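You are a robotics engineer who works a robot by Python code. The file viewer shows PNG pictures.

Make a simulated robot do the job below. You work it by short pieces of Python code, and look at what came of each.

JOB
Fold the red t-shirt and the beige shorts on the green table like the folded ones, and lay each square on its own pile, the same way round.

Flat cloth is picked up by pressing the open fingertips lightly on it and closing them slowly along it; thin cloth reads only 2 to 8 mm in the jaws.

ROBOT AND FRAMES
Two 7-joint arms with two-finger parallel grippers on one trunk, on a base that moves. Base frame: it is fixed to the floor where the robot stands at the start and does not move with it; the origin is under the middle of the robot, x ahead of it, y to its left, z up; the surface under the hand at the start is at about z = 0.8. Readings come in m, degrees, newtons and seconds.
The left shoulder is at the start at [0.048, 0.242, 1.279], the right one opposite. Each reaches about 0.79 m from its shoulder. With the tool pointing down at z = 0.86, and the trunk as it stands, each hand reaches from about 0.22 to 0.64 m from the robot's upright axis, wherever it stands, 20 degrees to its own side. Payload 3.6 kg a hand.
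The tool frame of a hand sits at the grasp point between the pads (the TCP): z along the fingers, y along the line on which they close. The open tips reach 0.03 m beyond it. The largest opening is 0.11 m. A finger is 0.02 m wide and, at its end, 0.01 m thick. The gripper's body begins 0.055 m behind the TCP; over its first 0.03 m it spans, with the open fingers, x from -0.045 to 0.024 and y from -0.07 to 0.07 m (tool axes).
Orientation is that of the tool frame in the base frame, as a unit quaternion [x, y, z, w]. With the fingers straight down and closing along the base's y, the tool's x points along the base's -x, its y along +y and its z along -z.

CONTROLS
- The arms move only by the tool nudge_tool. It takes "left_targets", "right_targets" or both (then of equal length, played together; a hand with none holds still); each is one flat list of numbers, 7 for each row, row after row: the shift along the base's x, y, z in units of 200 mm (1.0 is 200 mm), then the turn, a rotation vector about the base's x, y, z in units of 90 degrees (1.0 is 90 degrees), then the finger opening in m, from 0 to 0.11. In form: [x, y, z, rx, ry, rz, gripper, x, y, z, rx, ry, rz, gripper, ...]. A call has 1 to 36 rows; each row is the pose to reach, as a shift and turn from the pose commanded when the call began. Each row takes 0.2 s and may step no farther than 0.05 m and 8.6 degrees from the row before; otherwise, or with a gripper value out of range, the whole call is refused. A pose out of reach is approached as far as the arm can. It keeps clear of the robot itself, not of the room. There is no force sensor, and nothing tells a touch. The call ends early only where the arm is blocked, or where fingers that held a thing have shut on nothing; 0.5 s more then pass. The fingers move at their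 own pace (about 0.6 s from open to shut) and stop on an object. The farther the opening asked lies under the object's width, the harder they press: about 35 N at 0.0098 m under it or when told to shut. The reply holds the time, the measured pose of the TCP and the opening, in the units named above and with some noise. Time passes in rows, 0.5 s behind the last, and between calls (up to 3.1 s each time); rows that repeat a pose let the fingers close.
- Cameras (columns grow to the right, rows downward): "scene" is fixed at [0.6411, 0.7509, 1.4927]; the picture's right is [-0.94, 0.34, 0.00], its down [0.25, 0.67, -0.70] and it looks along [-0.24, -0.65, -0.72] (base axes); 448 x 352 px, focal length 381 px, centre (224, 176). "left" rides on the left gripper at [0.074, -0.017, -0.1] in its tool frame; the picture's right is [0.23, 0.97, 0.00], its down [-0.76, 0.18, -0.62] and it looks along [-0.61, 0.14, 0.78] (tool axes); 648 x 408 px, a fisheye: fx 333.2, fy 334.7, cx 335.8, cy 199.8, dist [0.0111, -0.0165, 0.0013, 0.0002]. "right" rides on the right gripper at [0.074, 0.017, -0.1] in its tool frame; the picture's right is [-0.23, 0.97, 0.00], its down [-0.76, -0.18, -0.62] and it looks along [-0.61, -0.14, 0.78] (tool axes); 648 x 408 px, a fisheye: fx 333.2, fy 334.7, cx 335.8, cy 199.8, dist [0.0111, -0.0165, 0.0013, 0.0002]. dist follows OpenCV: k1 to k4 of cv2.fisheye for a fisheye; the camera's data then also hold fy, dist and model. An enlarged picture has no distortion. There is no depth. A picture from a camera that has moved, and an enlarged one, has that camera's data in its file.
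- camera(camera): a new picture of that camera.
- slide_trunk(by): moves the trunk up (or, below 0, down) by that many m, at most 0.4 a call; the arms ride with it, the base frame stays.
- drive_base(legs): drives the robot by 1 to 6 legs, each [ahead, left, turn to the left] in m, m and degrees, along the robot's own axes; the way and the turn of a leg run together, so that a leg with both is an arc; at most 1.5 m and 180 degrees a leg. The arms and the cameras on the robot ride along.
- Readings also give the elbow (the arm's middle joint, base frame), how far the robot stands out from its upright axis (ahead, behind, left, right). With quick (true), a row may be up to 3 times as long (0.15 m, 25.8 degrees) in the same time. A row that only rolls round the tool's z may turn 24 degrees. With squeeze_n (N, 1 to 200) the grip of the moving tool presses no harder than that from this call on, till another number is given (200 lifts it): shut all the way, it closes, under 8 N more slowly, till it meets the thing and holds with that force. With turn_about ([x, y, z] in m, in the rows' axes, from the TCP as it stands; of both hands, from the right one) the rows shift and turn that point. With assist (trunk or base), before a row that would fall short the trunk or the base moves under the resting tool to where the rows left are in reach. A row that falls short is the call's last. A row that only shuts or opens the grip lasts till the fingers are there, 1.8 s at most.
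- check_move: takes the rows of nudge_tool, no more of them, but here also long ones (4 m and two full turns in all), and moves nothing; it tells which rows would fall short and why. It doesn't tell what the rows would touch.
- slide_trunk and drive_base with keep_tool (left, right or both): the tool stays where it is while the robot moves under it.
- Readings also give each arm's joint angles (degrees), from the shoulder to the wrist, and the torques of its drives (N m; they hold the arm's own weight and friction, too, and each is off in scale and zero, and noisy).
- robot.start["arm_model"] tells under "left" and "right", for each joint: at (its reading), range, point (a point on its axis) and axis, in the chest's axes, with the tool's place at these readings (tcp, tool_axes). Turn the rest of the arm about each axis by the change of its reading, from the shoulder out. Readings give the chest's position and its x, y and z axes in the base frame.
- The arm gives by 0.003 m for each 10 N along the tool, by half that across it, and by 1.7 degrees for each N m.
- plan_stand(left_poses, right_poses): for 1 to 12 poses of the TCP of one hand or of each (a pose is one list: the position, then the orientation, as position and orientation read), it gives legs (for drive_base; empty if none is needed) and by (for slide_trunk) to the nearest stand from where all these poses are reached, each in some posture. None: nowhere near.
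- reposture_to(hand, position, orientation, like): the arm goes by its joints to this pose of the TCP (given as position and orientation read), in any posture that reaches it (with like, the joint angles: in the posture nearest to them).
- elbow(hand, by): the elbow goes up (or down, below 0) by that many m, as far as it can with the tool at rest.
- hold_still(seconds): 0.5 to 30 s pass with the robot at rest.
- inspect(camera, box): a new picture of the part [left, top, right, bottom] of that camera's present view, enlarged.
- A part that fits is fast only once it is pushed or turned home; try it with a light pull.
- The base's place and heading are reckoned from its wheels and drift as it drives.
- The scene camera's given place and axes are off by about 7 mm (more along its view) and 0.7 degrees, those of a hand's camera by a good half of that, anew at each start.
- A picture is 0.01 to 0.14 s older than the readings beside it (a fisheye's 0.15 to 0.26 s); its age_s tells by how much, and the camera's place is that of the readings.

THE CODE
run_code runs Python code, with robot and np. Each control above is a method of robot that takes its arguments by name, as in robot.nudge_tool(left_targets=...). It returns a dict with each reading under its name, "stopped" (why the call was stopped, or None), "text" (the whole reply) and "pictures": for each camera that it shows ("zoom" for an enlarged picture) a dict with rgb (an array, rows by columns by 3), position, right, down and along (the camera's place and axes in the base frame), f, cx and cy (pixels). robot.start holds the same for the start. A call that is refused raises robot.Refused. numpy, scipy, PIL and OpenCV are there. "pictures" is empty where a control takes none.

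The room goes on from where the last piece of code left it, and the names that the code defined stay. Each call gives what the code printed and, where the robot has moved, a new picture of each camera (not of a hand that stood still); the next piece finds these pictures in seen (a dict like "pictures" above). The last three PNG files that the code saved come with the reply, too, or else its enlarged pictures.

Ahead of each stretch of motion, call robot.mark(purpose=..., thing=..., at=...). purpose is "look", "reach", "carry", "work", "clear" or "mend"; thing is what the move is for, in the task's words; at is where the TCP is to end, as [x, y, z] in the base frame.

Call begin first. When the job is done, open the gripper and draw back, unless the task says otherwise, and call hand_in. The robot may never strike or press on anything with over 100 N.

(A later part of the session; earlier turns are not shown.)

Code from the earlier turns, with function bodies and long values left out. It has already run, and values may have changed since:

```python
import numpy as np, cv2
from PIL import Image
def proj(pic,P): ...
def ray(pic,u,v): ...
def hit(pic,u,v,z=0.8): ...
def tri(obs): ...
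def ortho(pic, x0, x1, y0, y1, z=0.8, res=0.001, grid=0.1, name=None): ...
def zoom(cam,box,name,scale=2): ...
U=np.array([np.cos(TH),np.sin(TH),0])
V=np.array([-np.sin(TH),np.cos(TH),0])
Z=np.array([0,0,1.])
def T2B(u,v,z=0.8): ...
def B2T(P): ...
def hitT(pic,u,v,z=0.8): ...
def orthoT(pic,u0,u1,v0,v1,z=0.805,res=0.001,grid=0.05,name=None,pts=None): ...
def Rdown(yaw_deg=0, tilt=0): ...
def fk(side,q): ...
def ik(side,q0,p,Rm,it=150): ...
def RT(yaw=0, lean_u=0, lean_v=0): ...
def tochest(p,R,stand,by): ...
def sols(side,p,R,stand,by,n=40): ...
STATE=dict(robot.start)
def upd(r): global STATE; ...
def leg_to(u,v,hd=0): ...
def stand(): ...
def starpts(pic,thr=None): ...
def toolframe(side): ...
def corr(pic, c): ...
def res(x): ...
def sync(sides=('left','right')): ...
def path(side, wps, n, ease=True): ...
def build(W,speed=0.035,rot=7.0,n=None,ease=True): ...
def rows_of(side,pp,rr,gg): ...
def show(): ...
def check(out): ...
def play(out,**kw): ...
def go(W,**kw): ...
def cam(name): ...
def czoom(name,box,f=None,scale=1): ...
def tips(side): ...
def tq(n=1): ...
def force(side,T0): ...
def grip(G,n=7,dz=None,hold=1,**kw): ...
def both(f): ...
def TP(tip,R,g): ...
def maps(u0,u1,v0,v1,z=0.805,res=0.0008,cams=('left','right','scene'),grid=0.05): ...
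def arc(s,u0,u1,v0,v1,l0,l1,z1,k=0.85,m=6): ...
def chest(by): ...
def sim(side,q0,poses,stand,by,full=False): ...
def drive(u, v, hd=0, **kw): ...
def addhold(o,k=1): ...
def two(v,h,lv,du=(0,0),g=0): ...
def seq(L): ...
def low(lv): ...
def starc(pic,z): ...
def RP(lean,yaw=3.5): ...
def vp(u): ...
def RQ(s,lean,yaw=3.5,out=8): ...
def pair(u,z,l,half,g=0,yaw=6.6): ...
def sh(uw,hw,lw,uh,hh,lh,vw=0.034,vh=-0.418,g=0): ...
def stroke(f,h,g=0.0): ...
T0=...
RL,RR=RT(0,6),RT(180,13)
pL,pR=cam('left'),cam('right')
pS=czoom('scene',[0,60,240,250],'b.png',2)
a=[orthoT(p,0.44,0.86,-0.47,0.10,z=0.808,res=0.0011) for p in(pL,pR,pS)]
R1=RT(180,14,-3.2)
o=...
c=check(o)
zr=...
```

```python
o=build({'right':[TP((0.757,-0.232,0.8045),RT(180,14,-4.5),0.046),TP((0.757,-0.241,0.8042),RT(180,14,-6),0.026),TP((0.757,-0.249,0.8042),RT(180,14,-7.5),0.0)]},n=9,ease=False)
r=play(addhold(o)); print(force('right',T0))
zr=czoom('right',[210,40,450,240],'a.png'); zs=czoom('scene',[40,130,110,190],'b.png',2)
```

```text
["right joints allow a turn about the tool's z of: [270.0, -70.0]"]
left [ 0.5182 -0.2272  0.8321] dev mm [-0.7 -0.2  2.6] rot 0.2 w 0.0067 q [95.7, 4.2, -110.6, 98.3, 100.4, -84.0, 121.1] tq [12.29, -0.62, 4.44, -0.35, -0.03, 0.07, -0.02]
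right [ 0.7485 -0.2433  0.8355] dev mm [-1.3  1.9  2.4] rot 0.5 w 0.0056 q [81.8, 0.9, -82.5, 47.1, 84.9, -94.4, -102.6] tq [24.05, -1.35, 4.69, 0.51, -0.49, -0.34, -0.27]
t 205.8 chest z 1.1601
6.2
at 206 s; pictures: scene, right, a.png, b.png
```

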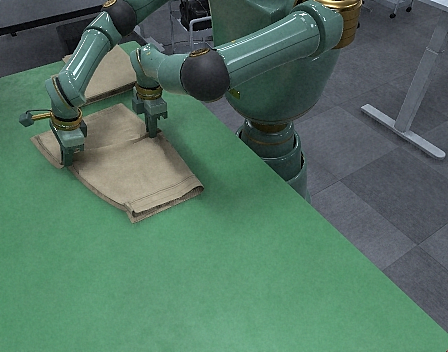

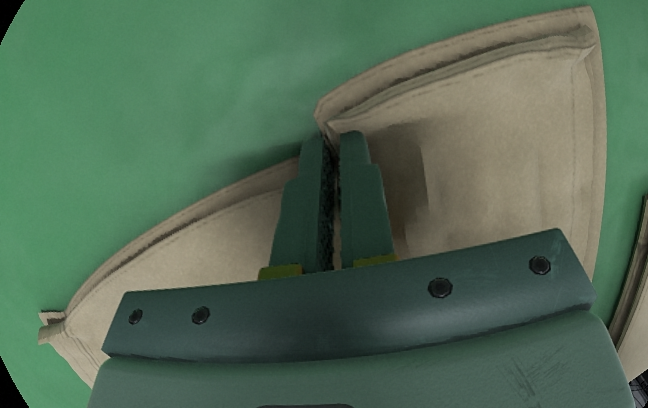

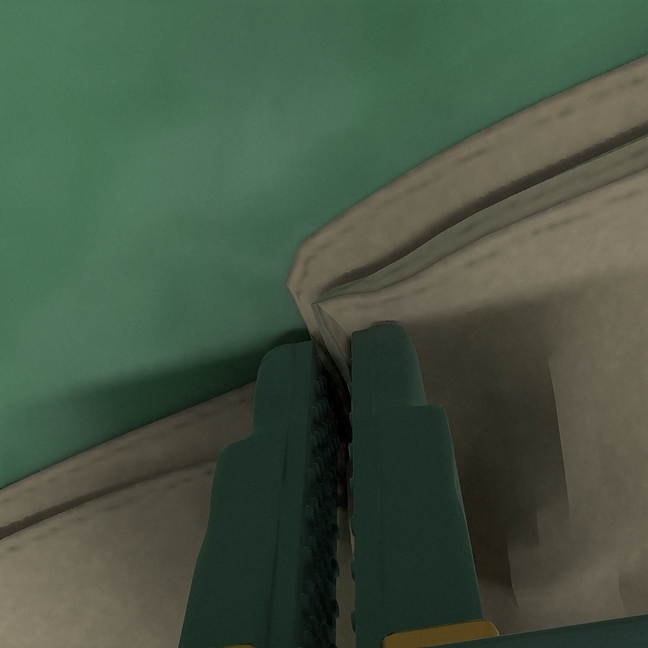

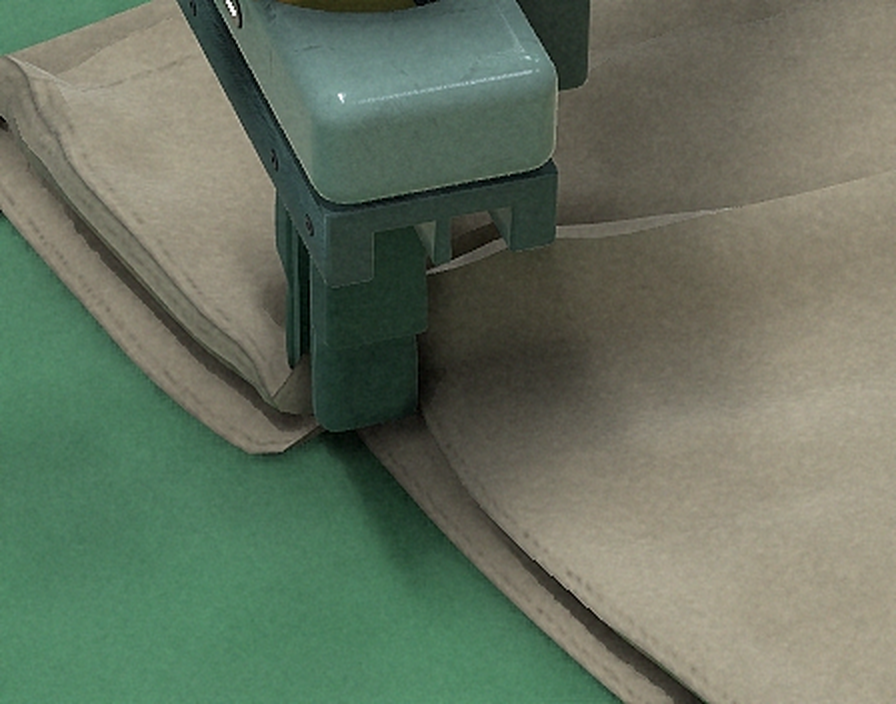

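```python
robot.mark(purpose='work',thing='beige shorts',at=list(T2B(0.52,-0.2,1.1)))
o=build({'left':[TP((0.522,-0.229,0.84),RT(0,6),0),TP((0.52,-0.225,0.89),RT(0,7),0)],'right':[TP((0.756,-0.238,0.845),RT(180,15,-4),0),TP((0.753,-0.225,0.895),RT(180,16,0),0)]},speed=0.018)
c=check(o)
if 'every row' in c['text']:
    r=play(o)
    zr=czoom('right',[170,0,520,260],'a.png'); zs=czoom('scene',[20,90,170,220],'b.png',2); zl=czoom('left',[170,0,520,260],'c.png')
```

```text
6 rows; every row is in reach
["left joints allow a turn about the tool's z of: [320.0, -50.0]", "right joints allow a turn about the tool's z of: [270.0, -70.0]"]
left [ 0.5163 -0.2257  0.9199] dev mm [-0.1 -0.7  0.1] rot 0.3 w 0.0037 q [106.7, 6.3, -105.2, 104.9, 112.4, -89.9, 124.5] tq [14.19, -0.15, 6.38, -1.23, -0.13, 0.2, -0.03]
right [ 0.7437 -0.2244  0.9242] dev mm [-1.   0.6  0.4] rot 0.3 w 0.0046 q [88.9, 6.5, -79.5, 61.1, 94.1, -100.6, -94.1] tq [28.23, -2.37, 7.66, 1.76, -0.4, 0.25, -0.23]
t 207.4 chest z 1.1594
at 207 s; pictures: scene, right, left, a.png, b.png, c.png
```

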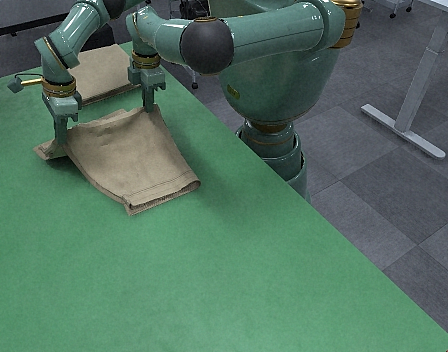

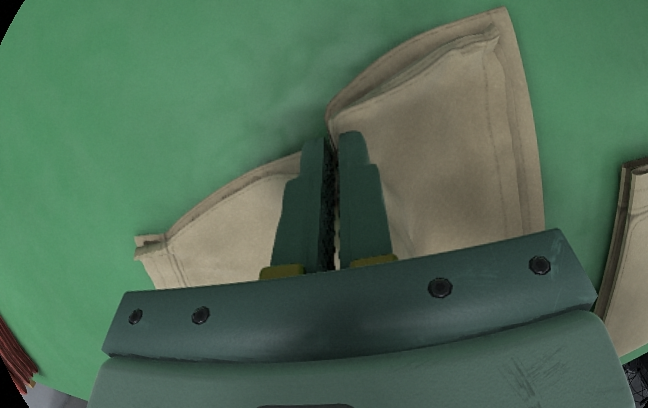

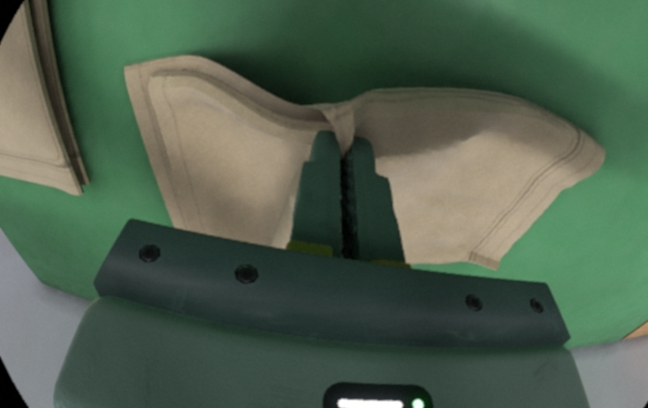

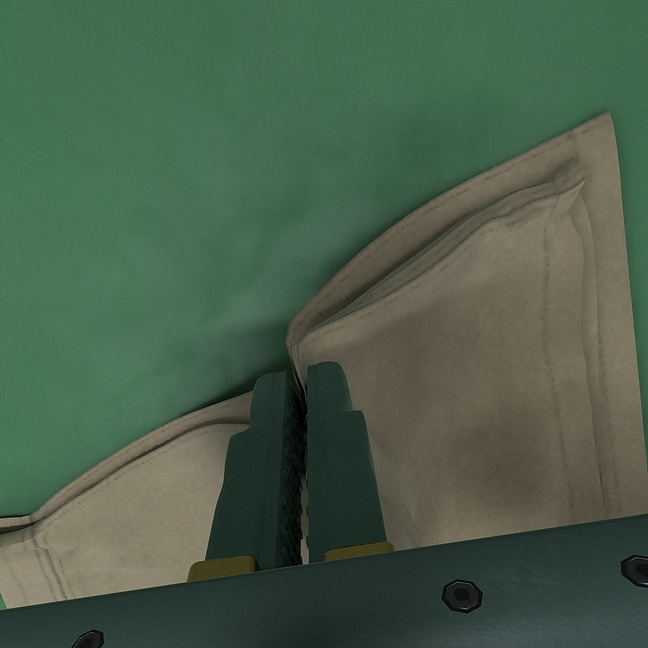

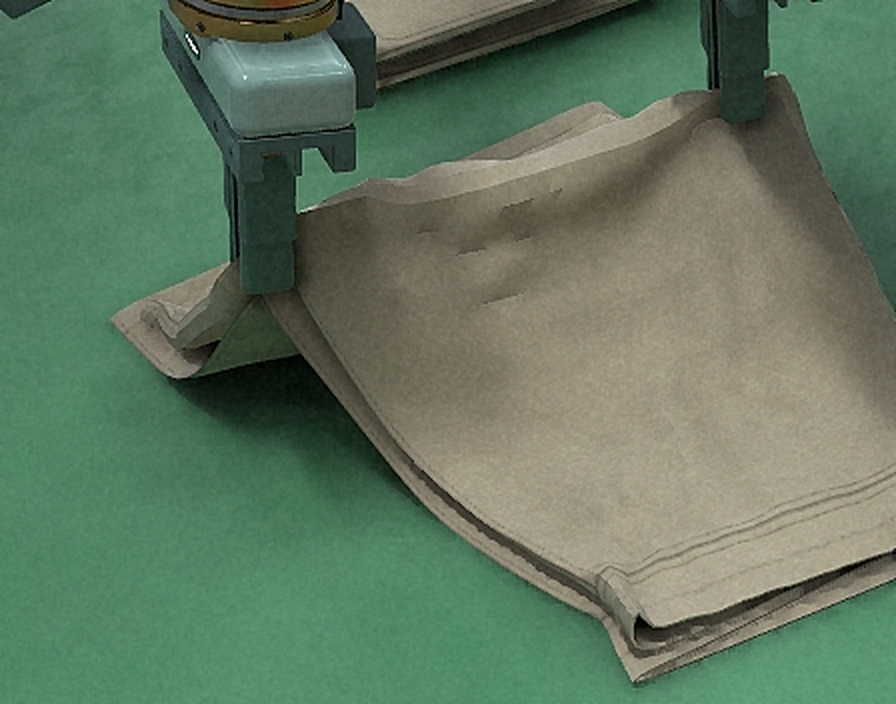

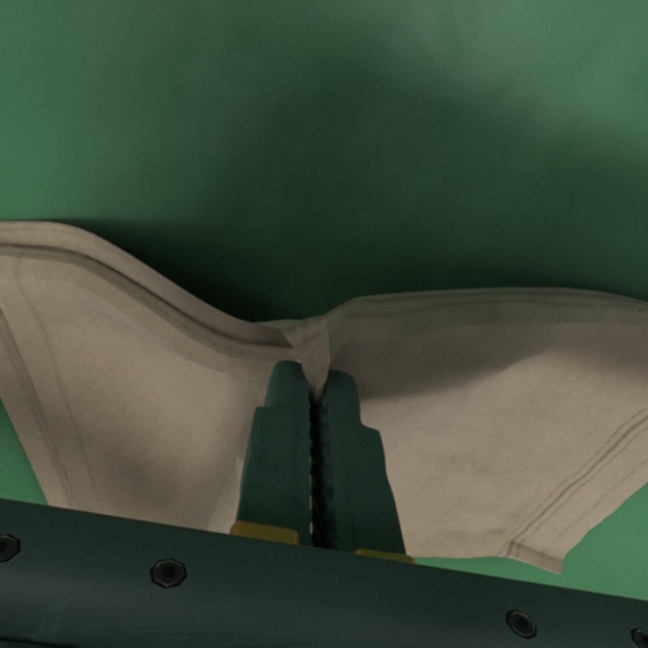

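```python
o=build({'left':[TP((0.505,-0.222,0.95),RT(0,7),0),TP((0.49,-0.222,1.005),RT(0,7),0)],'right':[TP((0.737,-0.222,0.955),RT(180,16),0),TP((0.722,-0.222,1.01),RT(180,16),0)]},speed=0.02)
c=check(o)
if 'every row' in c['text']:
    r=play(o)
    if not r['stopped'] and min(STATE['left_width'],STATE['right_width'])>0.002:
        r=upd(robot.slide_trunk(by=0.12)); sync(); show()
    zr=czoom('right',[170,0,520,260],'a.png'); zs=czoom('scene',[0,20,200,220],'b.png',2); zl=czoom('left',[170,0,520,260],'c.png')
```

```text
7 rows; every row is in reach
["left joints allow a turn about the tool's z of: [340.0, -90.0]", "right joints allow a turn about the tool's z of: [290.0, -100.0]"]
left [ 0.4862 -0.2219  1.035 ] dev mm [-0.1  0.1  0.2] rot 0.4 w 0.0037 q [121.9, 8.5, -97.5, 110.6, 131.3, -95.6, 127.7] tq [13.66, 1.74, 6.3, -2.79, -0.01, 0.01, -0.02]
right [ 0.7128 -0.2219  1.0387] dev mm [-0.9  0.1 -0.1] rot 0.3 w 0.0046 q [100.2, 9.5, -77.5, 71.4, 110.8, -115.8, -80.8] tq [28.35, -2.0, 8.45, 0.57, -0.42, 0.16, -0.24]
t 209.3 chest z 1.1599
left [ 0.4869 -0.2224  1.154 ] dev mm [0. 0. 0.] rot 0.0 w 0.0037 q [125.8, 5.8, -109.7, 104.3, 134.2, -81.2, 112.3] tq [14.11, 3.36, 6.13, -3.58, 0.06, -0.01, 0.0]
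right [ 0.7139 -0.2218  1.1575] dev mm [0. 0. 0.] rot 0.0 w 0.0046 q [90.5, 3.7, -68.4, 58.8, 102.0, -118.2, -89.2] tq [29.59, -1.59, 7.74, 1.92, -0.27, 0.09, -0.14]
t 211.4 chest z 1.2806
at 213 s; pictures: scene, right, left, a.png, b.png, c.png
```

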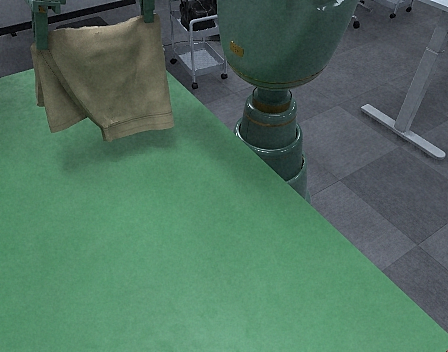

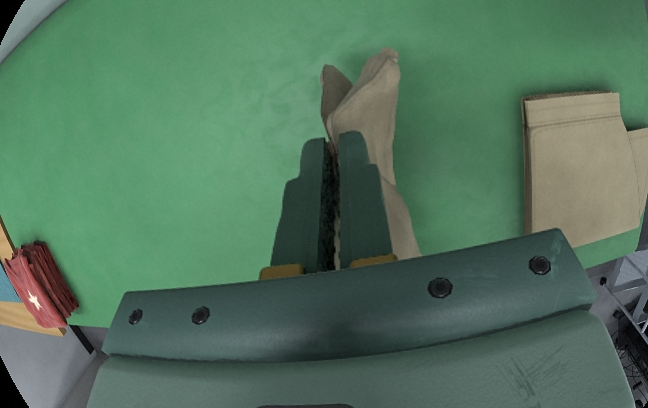

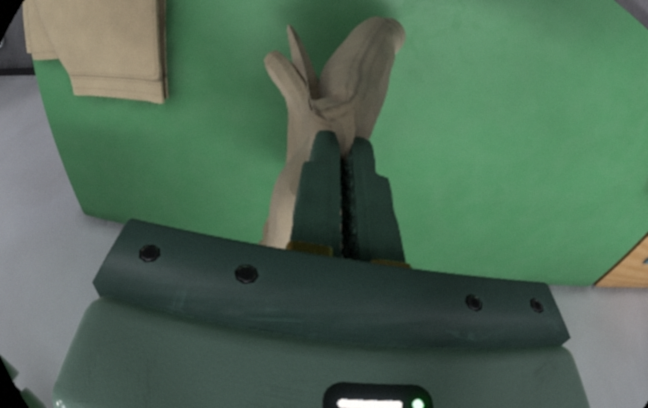

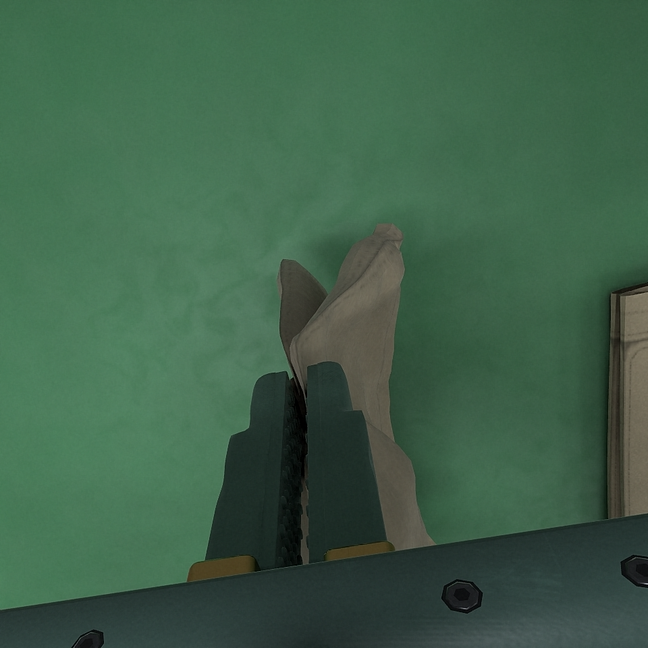

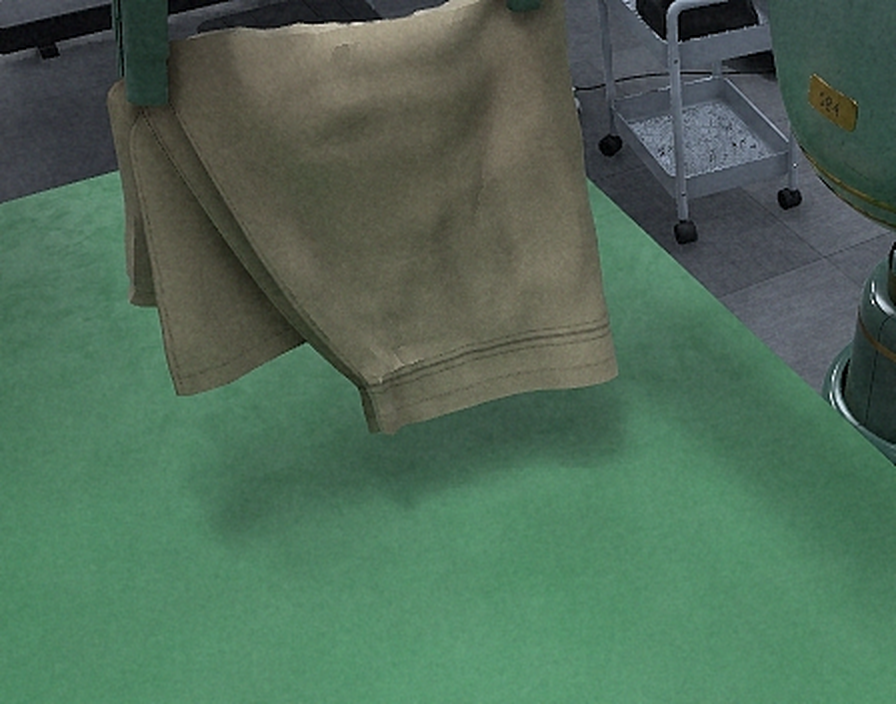

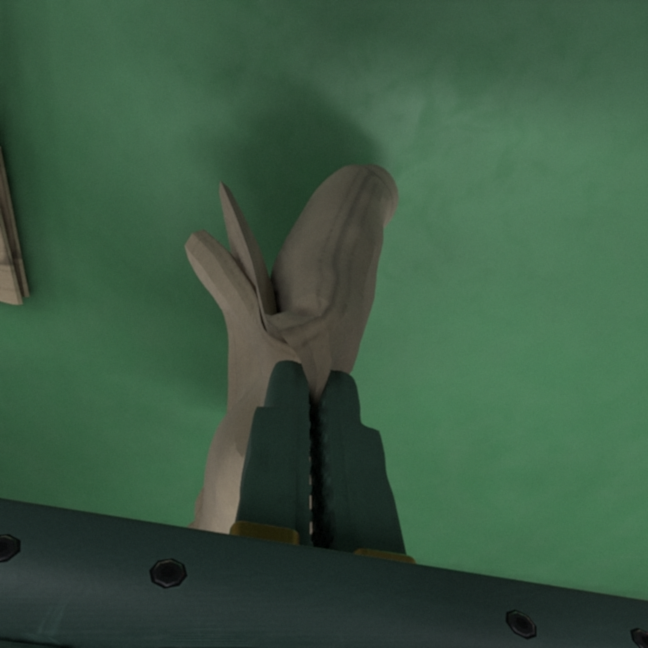

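```python
def hitV(pic,x,y,v):
    d=ray(pic,x,y); t=(v-pic['position']@V)/(d@V); return B2T(pic['position']+t*d).round(3)
print('waist corners',hitV(zs,618/2,378/2,-0.205),hitV(zs,385/2,433/2,-0.215),'inner hem',hitV(zs,178/2,395/2,-0.225),'outer hem',hitV(zs,133/2,303/2,-0.26))
zl=czoom('left',[10,0,190,120],None); zr=czoom('right',[505,70,648,260],None)
a=orthoT(zl,0.36,0.72,-0.80,-0.42,z=0.83,res=0.0006,grid=0.02); b=orthoT(zr,0.36,0.72,-0.80,-0.42,z=0.83,res=0.0006,grid=0.02)
Image.fromarray(np.hstack([a,b])).save('c.png')
def rp(ang,uc,vc,z,half,lu,g=0):
    # ang 0: left hand near, right far; ang 90: side by side
    a=np.radians(ang); d=np.array([np.cos(a),-np.sin(a)])*half
    return {'left':TP((uc-d[0],vc-d[1],z-0.0025),RT(-ang,lu[0]),g),'right':TP((uc+d[0],vc+d[1],z+0.0025),RT(180-ang,lu[1]),g)}
o=build(seq([rp(30,0.625,-0.22,1.128,0.116,(10,18)),rp(60,0.675,-0.215,1.13,0.116,(15,19)),rp(90,0.745,-0.21,1.13,0.116,(20,20))]),speed=0.025,rot=5.5)
c=check(o)
```

```text
waist corners [ 0.454 -0.205  0.809] [ 0.644 -0.215  0.836] inner hem [ 0.767 -0.225  0.923] outer hem [ 0.768 -0.26   0.978]
20 rows; every row is in reach
at 215 s; pictures: scene, c.png
```

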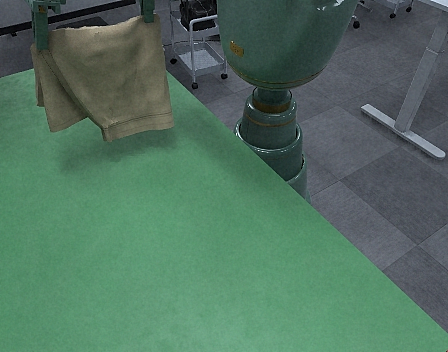

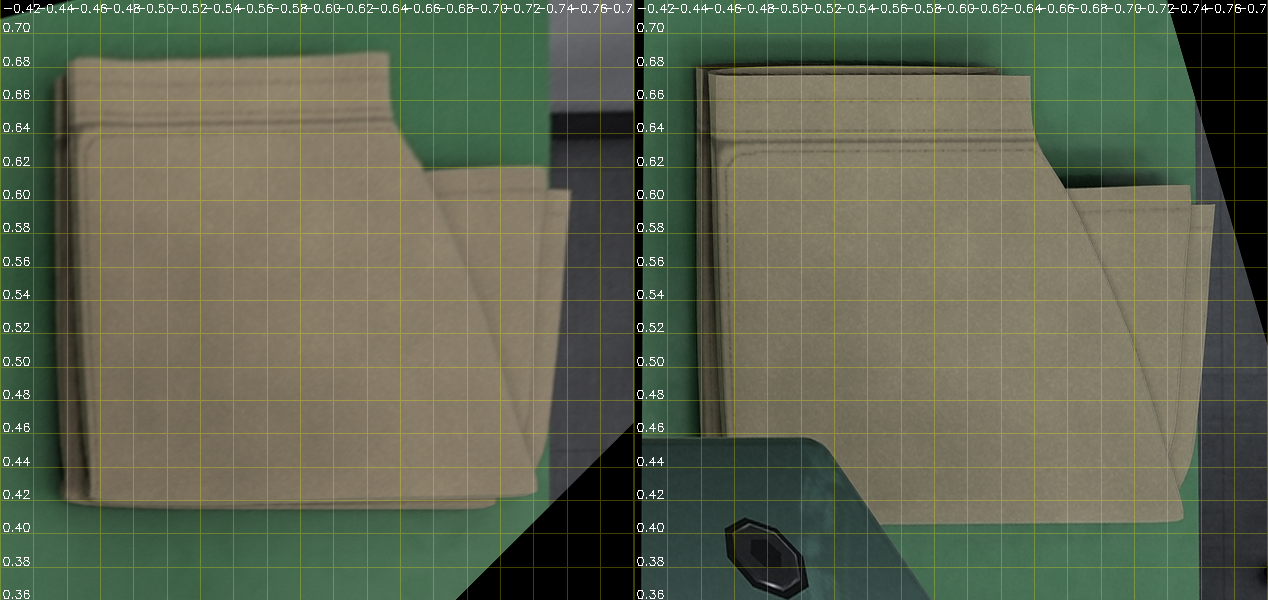

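```python
zr=czoom('right',[300,30,430,160],'a.png'); zl=czoom('left',[250,0,420,140],'b.png')
```

```text
at 215 s; pictures: a.png, b.png
```

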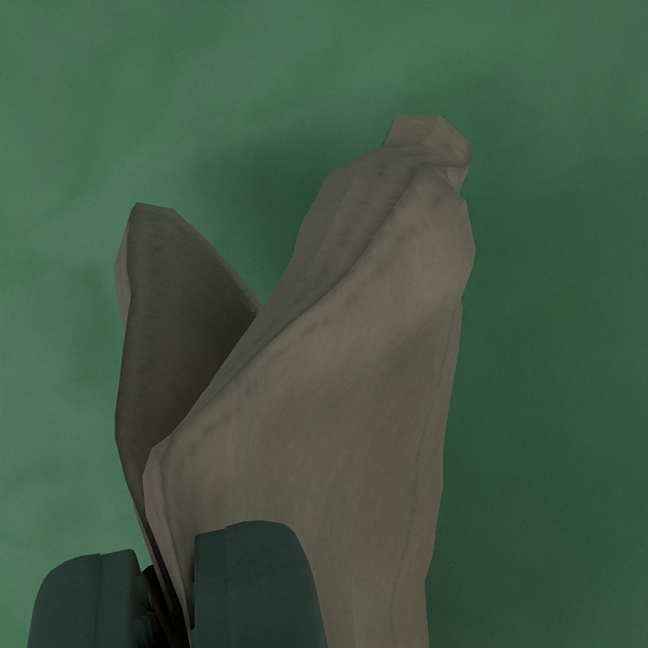

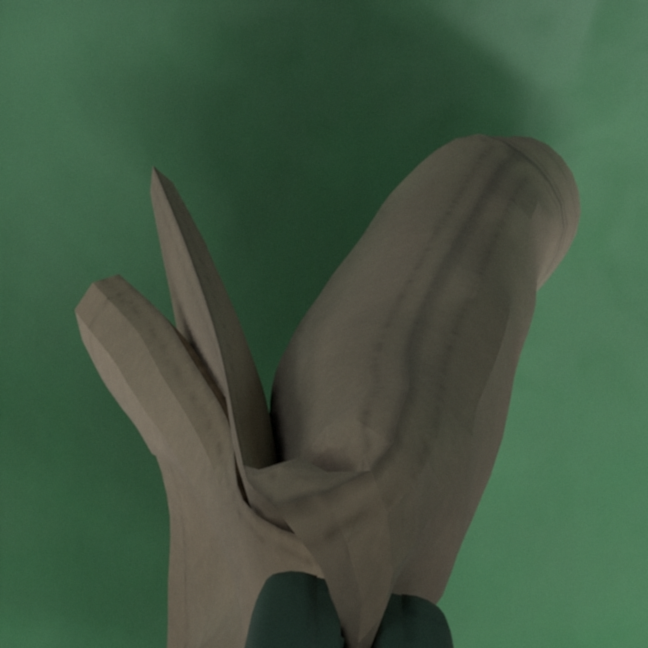

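```python
for nm,o_ in (('waist centre',[(zs,309,189),(zl,520,140)]),('inner leg outer hem',[(zs,89,197.5),(zr,137,203)]),('outer leg outer hem',[(zs,68,152),(zr,420,115)])):
    P,e=tri(o_); print(nm,B2T(P).round(3),np.round(e,4))
print(B2T(np.array(tips('right')).mean(0)@np.array([U,V,Z])).round(3),np.array(tips('left')).mean(0).round(3))
for z in (0.92,0.94,0.96): print(z,hitT(zl,155,168,z),hitT(zl,105,277,z))
```

```text
waist centre [ 0.482 -0.164  0.849] [0.0087 0.0087]
inner leg outer hem [ 0.766 -0.207  0.936] [0.0011 0.0011]
outer leg outer hem [ 0.767 -0.266  0.973] [0.0011 0.0011]
[ 0.722 -0.222  1.129] [ 0.49  -0.222  1.124]
0.92 [ 0.5028 -0.2742  0.92  ] [ 0.5348 -0.2849  0.92  ]
0.94 [ 0.4964 -0.2721  0.94  ] [ 0.5263 -0.2822  0.94  ]
0.96 [ 0.4899 -0.27    0.96  ] [ 0.5179 -0.2794  0.96  ]
at 215 s; pictures: none, as the robot has not moved
```

```python
o=build(seq([rp(30,0.625,-0.22,1.133,0.1165,(10,18)),rp(60,0.675,-0.215,1.14,0.117,(15,19)),rp(90,0.745,-0.21,1.143,0.117,(20,20))]),speed=0.025,rot=5.5)
c=check(o)
if 'every row' in c['text']:
    robot.mark(purpose='carry',thing='beige shorts',at=list(T2B(0.42,-0.49,0.87)))
    r=play(o)
    if not r['stopped'] and min(STATE['left_width'],STATE['right_width'])>0.002:
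        r=drive(0.025,-0.607,0.5)
    pL,pR=cam('left'),cam('right')
    a=orthoT(pL,0.36,0.72,-0.80,-0.42,z=0.83,res=0.0006,grid=0.02,pts=tips('left')); b=orthoT(pR,0.36,0.72,-0.80,-0.42,z=0.83,res=0.0006,grid=0.02,pts=tips('right'))
    Image.fromarray(np.hstack([a,b])).save('c.png')
```

```text
20 rows; every row is in reach
["left joints allow a turn about the tool's z of: [160.0, -210.0]", "right joints allow a turn about the tool's z of: [180.0, -160.0]"]
left [ 0.734  -0.0928  1.1695] dev mm [-0.8  0.2  0.8] rot 0.3 w 0.0035 q [102.4, 14.9, -90.8, 63.2, 111.3, -97.0, -12.7] tq [20.36, 0.77, 6.08, -0.96, -0.48, 0.11, -0.02]
right [ 0.7344 -0.3271  1.175 ] dev mm [-0.4 -0.1  1.3] rot 0.2 w 0.0046 q [93.1, 20.1, -72.7, 68.9, 104.0, -111.8, -6.7] tq [28.47, -1.83, 8.91, 1.6, -0.47, 0.24, -0.2]
t 219.0 chest z 1.2808
stand [ 0.018 -0.604  0.9  ]
left [ 0.6505 -0.4965  1.1688] dev mm [0. 0. 0.] rot 0.0 w 0.0035 q [102.4, 15.0, -90.8, 63.4, 111.2, -97.0, -12.9] tq [19.49, 0.24, 6.26, -1.3, -0.34, 0.06, -0.09]
right [ 0.6495 -0.731   1.1746] dev mm [0. 0. 0.] rot 0.0 w 0.0046 q [93.1, 20.1, -72.7, 68.9, 104.0, -111.9, -6.8] tq [29.33, -1.38, 8.19, 1.18, -0.38, 0.1, -0.09]
t 222.2 chest z 1.2806
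at 223 s; pictures: scene, right, left, c.png
```

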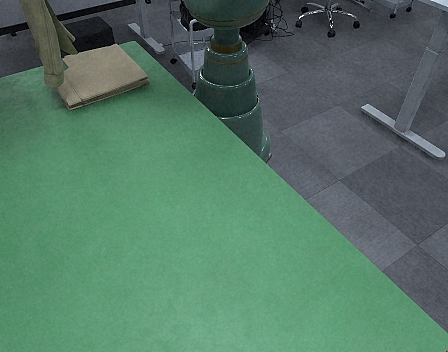

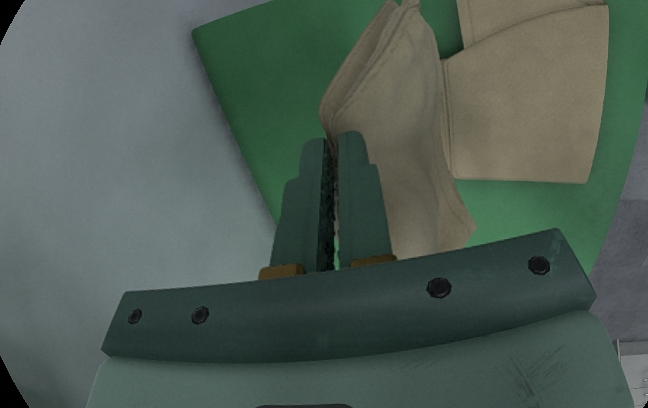

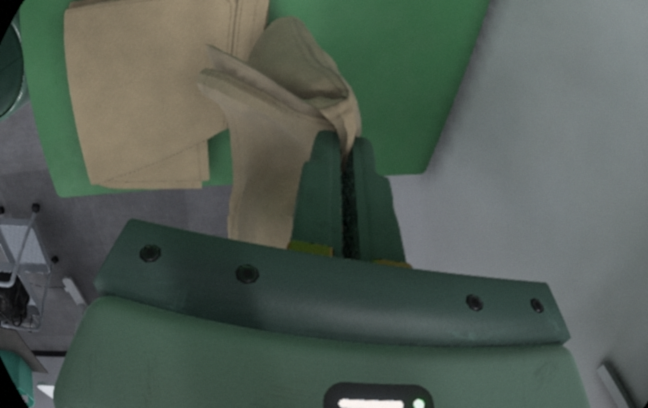

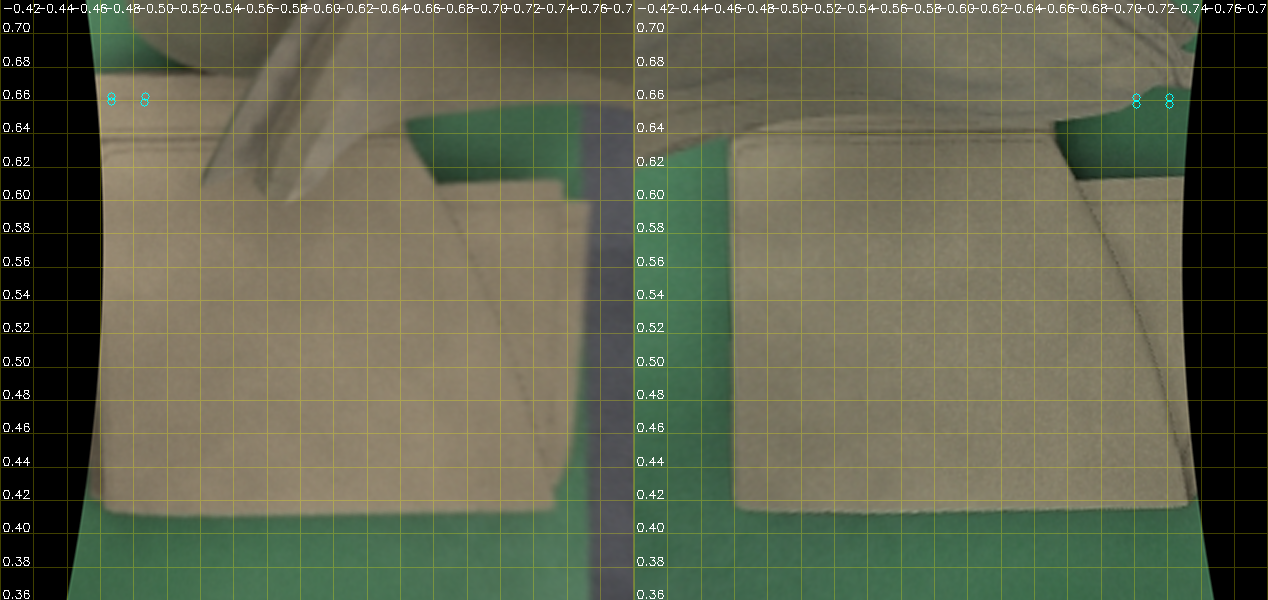

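```python
def sp(u,z,l,g=0,dv=0):
    return {'left':TP((u-0.001,-0.5095+dv,z-0.002),RT(-89.4,l),g),'right':TP((u+0.001,-0.7445-dv,z+0.003),RT(90.6,l),g)}
L=[sp(0.72,1.135,27),sp(0.745,1.105,31),sp(0.732,1.068,32),sp(0.69,1.027,33),sp(0.64,1.0,35),sp(0.57,0.973,38),sp(0.50,0.928,43),sp(0.452,0.882,48),sp(0.428,0.854,50)]
o=build(seq(L),speed=0.022); c=check(o)
if 'every row' in c['text']:
    r=play(o)
    zl=czoom('left',[200,0,560,230],'a.png'); zr=czoom('right',[110,0,470,240],'b.png'); zs=czoom('scene',[35,25,165,125],'c.png',2)
```

```text
28 rows; every row is in reach
["left joints allow a turn about the tool's z of: [260.0, -210.0]", "right joints allow a turn about the tool's z of: [220.0, -250.0]"]
left [ 0.403  -0.5108  0.8724] dev mm [-1.  -1.3  1.1] rot 0.2 w 0.0035 q [64.0, 24.0, -119.4, 114.5, 30.8, -107.0, 60.6] tq [10.88, -0.67, 3.99, 2.97, -0.49, -0.36, 0.01]
right [ 0.4049 -0.7451  0.8767] dev mm [-1.2 -0.6  0.4] rot 0.2 w 0.0046 q [44.4, 40.3, -97.0, 120.1, 15.7, -98.6, 38.0] tq [13.06, -0.16, 5.59, 6.01, -0.81, -0.12, -0.29]
t 230.4 chest z 1.2803
at 231 s; pictures: scene, right, left, a.png, b.png, c.png
```

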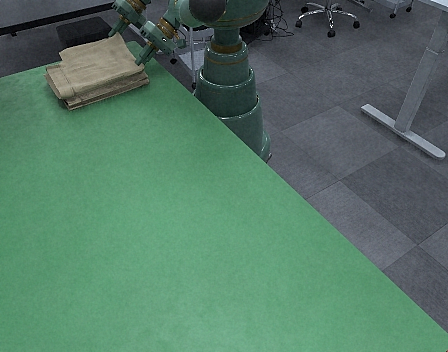

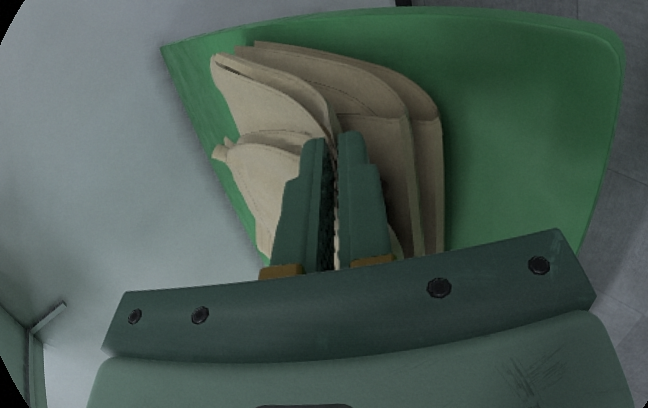

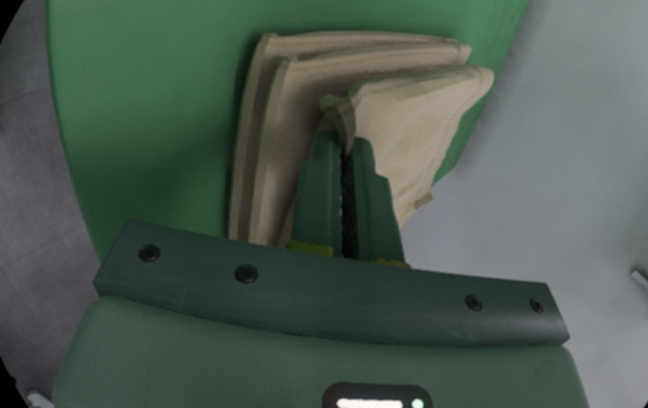

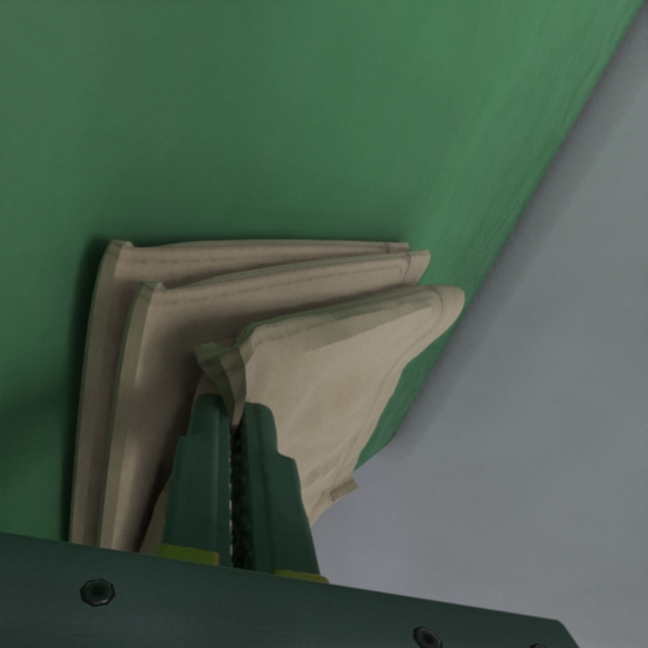

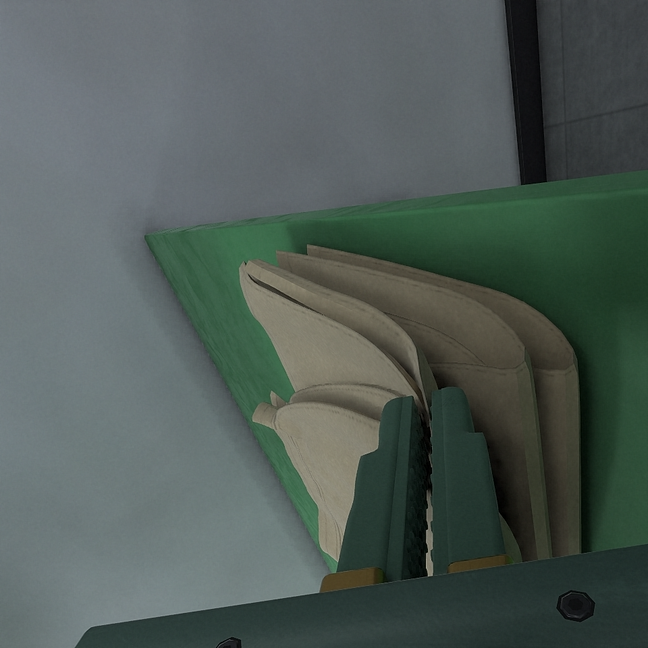

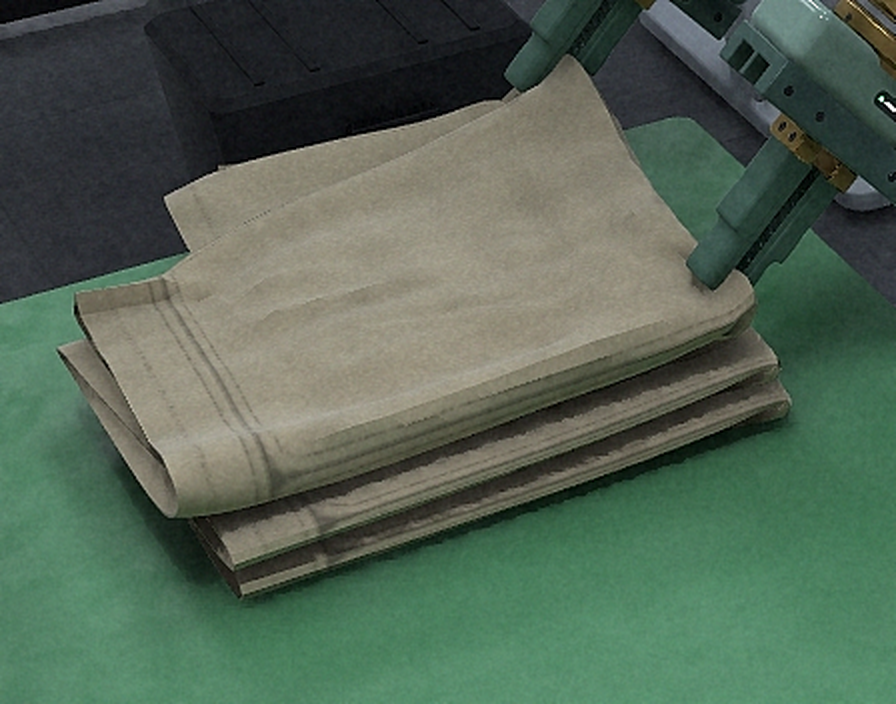

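```python
print('pile waist',hitT(zs,118,282,0.826),'pile nose',hitT(zs,389,183,0.826))
for z in (0.83,0.84,0.85): print(z,'my waist c',hitT(zs,87,256,z),'inner waist corner',hitT(zs,29,175,z),'outer waist corner',hitT(zs,37,147,z+0.015),'nose',hitT(zs,377,152,z),'hem',hitT(zs,82,100,z))
for nm,o_ in (('my waist c',[(zs,84,240),(zl,462,292)]),('pile waist',[(zs,118,280),(zl,430,252)]),('pile nose',[(zs,386,182),(zl,152,284)]),('my nose',[(zs,372,160),(zl,203,347)]),('outer waist corner',[(zs,37,150),(zr,254,415)]),('hem',[(zs,82,100),(zr,243,265)])):
    P,e=tri(o_); print(nm,B2T(P).round(3),np.round(e,4))
```

```text
pile waist [ 0.6761 -0.4542  0.826 ] pile nose [ 0.4116 -0.4653  0.826 ]
0.83 my waist c [ 0.6871 -0.5017  0.83  ] inner waist corner [ 0.6917 -0.6659  0.83  ] outer waist corner [ 0.6738 -0.6842  0.845 ] nose [ 0.399  -0.5163  0.83  ] hem [ 0.6055 -0.7809  0.83  ]
0.84 my waist c [ 0.689  -0.4855  0.84  ] inner waist corner [ 0.6935 -0.6472  0.84  ] outer waist corner [ 0.6759 -0.6649  0.855 ] nose [ 0.4051 -0.4998  0.84  ] hem [ 0.6086 -0.7605  0.84  ]
0.85 my waist c [ 0.6909 -0.4692  0.85  ] inner waist corner [ 0.6953 -0.6285  0.85  ] outer waist corner [ 0.6781 -0.6455  0.865 ] nose [ 0.4113 -0.4834  0.85  ] hem [ 0.6117 -0.7401  0.85  ]
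my waist c [ 0.686 -0.487  0.852] [0.0023 0.0023]
pile waist [ 0.674 -0.469  0.819] [0.0009 0.0009]
pile nose [ 0.412 -0.474  0.823] [0.001 0.001]
my nose [ 0.417 -0.486  0.843] [0.0007 0.0007]
outer waist corner [ 0.679 -0.664  0.857] [0.0041 0.0041]
hem [ 0.608 -0.777  0.836] [0.0038 0.0038]
at 231 s; pictures: none, as the robot has not moved
```

```python
def sp2(u,z,l,g=0,out=0):
    return {'left':TP((u-0.001,-0.501+out,z-0.002),RT(-89.4,l),g),'right':TP((u+0.001,-0.736-out,z+0.003),RT(90.6,l),g)}
o1=build(seq([sp2(0.423,0.852,51)]),n=2,ease=False); c=check(o1)
if 'every row' in c['text']:
    r=play(o1)
    o=build(seq([sp2(0.421,0.858,51,0.02),sp2(0.403,0.861,48,0.026),sp2(0.378,0.866,38,0.03),sp2(0.378,0.915,22,0.04,0.01),sp2(0.47,1.03,5,0.09,0.03)]),speed=0.028); c=check(o)
    if 'every row' in c['text']:
        robot.mark(purpose='clear',thing='beige shorts',at=list(T2B(0.47,-0.47,1.06)))
        r=play(o)
        zs=czoom('scene',[35,25,165,125],'a.png',2); pL,pR=cam('left'),cam('right')
        a=orthoT(pL,0.36,0.74,-0.82,-0.42,z=0.85,res=0.0006,grid=0.02); b=orthoT(pR,0.36,0.74,-0.82,-0.42,z=0.85,res=0.0006,grid=0.02)
        Image.fromarray(np.hstack([a,b])).save('c.png')
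```

```text
2 rows; every row is in reach
["left joints allow a turn about the tool's z of: [260.0, -210.0]", "right joints allow a turn about the tool's z of: [220.0, -260.0]"]
left [ 0.3983 -0.5028  0.8702] dev mm [-0.4 -1.8  1.3] rot 0.3 w 0.0035 q [63.8, 25.0, -120.9, 115.1, 28.8, -107.4, 62.0] tq [9.81, -0.44, 3.89, 2.74, -0.33, -0.46, -0.06]
right [ 0.3998 -0.7372  0.8742] dev mm [-0.9 -1.2  0.3] rot 0.3 w 0.0046 q [43.0, 38.6, -97.1, 119.2, 14.1, -100.4, 39.0] tq [12.71, 0.03, 5.43, 6.11, -1.0, -0.2, -0.27]
t 231.7 chest z 1.2809
12 rows; every row is in reach
["left joints allow a turn about the tool's z of: [210.0, -180.0]", "right joints allow a turn about the tool's z of: [160.0, -210.0]"]
left [ 0.4653 -0.4719  1.059 ] dev mm [-1.1 -0.9  1.1] rot 0.3 w 0.0907 q [93.6, 34.1, -94.7, 108.1, 114.1, -101.0, 15.2] tq [14.68, 0.28, 6.6, -0.21, -0.15, 0.1, 0.03]
right [ 0.4669 -0.7668  1.0634] dev mm [-1.5 -0.8  0.5] rot 0.2 w 0.0901 q [75.4, 40.2, -71.4, 111.6, 116.2, -122.6, 20.1] tq [20.49, -0.04, 8.57, 2.16, -0.13, 0.19, -0.2]
t 234.9 chest z 1.2807
at 235 s; pictures: scene, right, left, a.png, c.png
```

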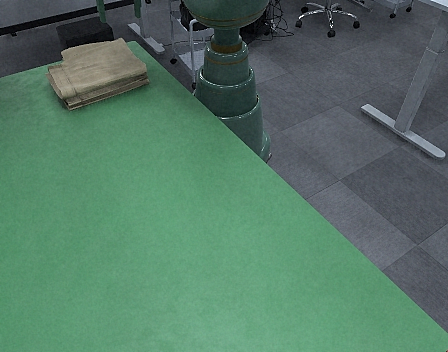

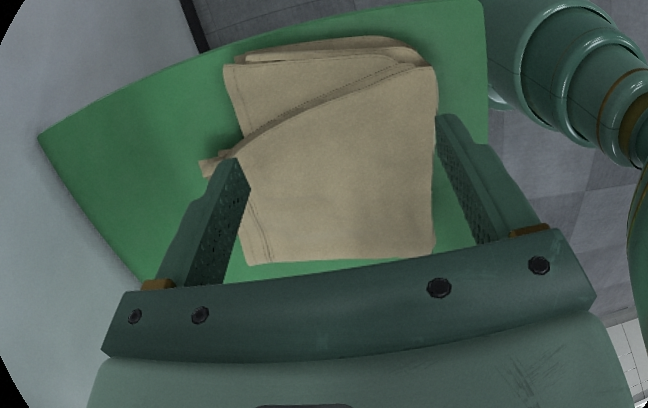

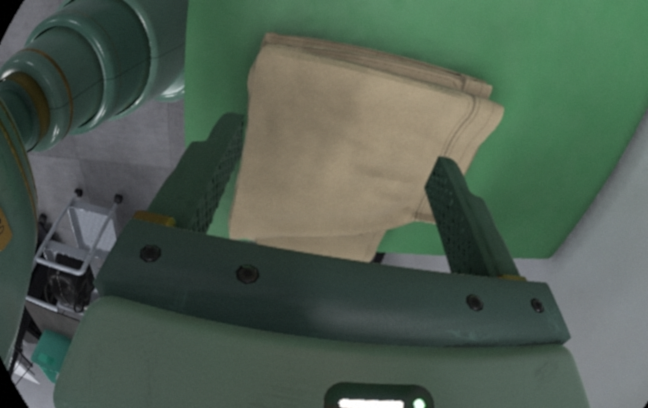

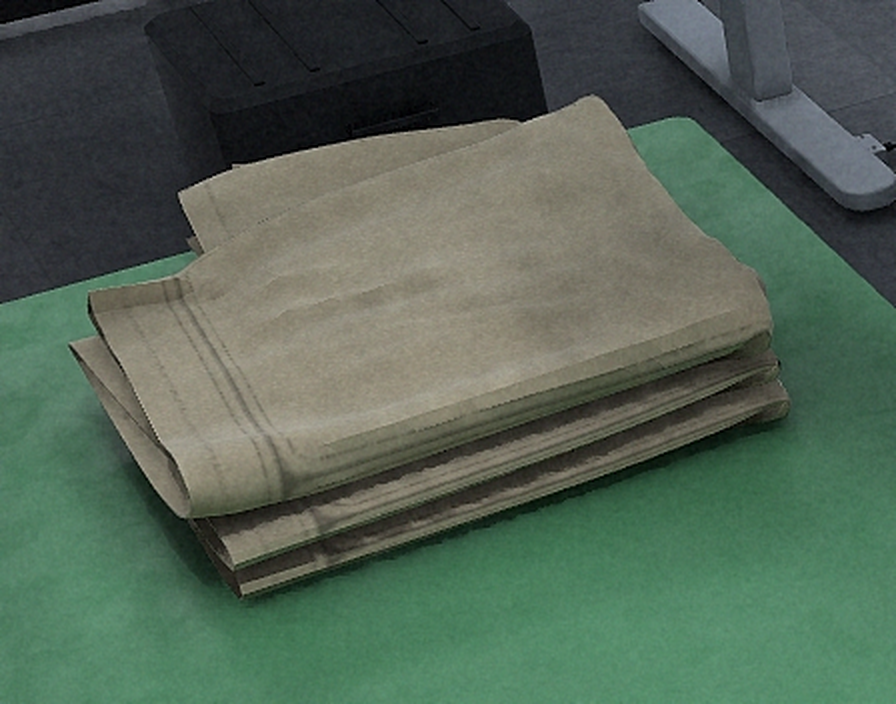

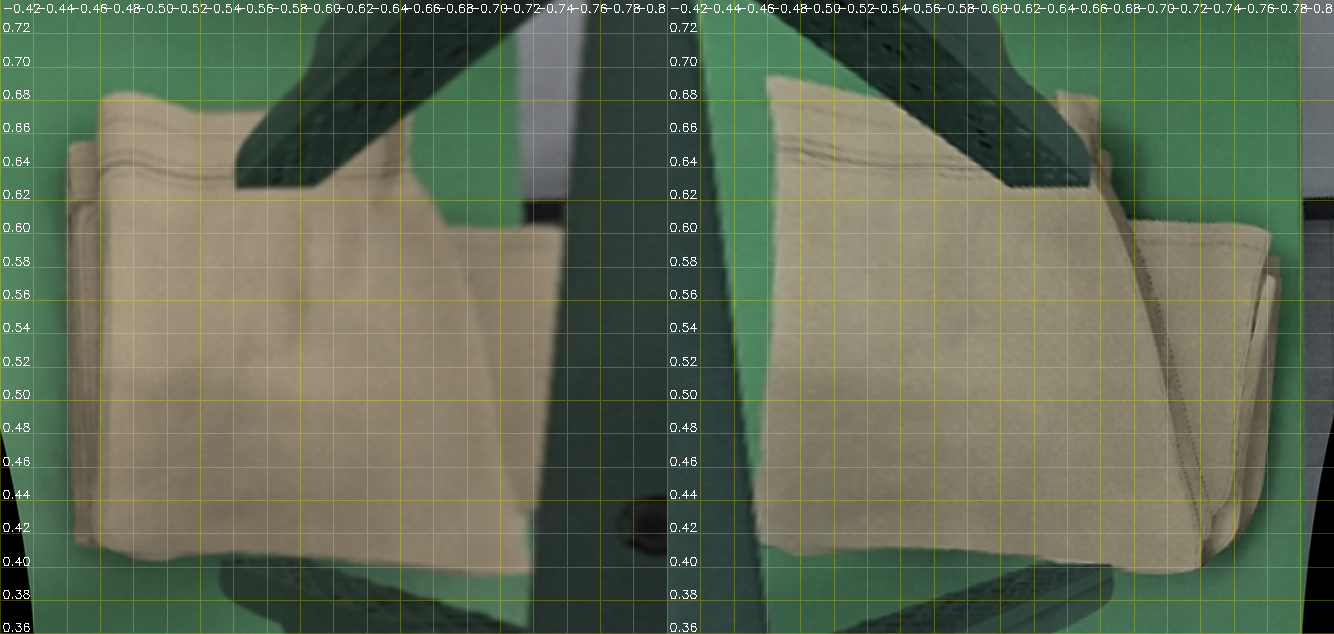

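```python
from PIL import Image
r = robot.camera(camera="scene")
im = r["pictures"]["scene"]["rgb"]
Image.fromarray(im).resize((im.shape[1]*2, im.shape[0]*2), Image.LANCZOS).save("final_scene.png")
print(r["text"][:1200])
r = robot.camera(camera="left")
Image.fromarray(r["pictures"]["left"]["rgb"]).save("final_left.png")
r = robot.camera(camera="right")
Image.fromarray(r["pictures"]["right"]["rgb"]).save("final_right.png")
```

```text
taken
at 235 s; pictures: final_scene.png, final_left.png, final_right.png
```

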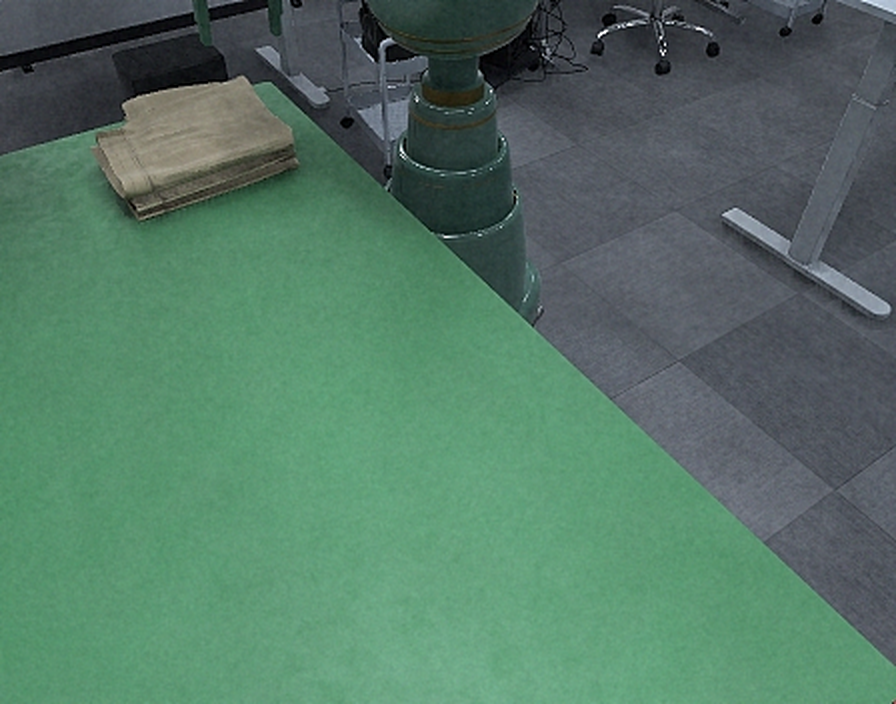

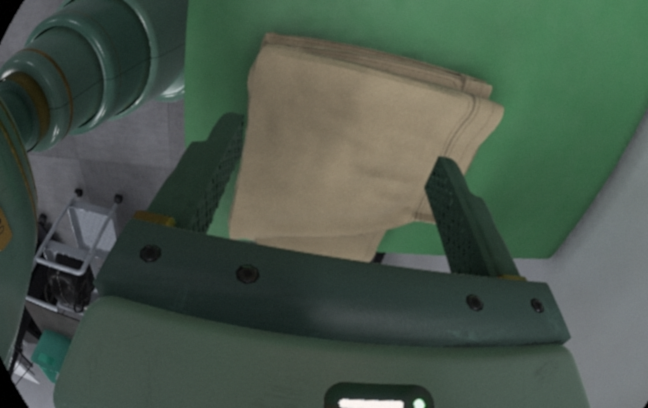

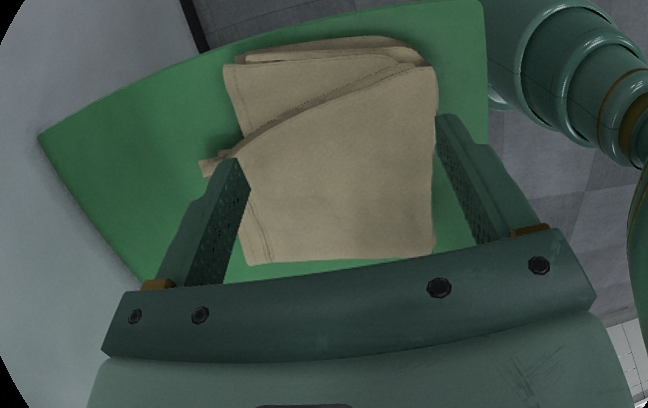

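Request:
hand_in()

```text
Handed in.
```

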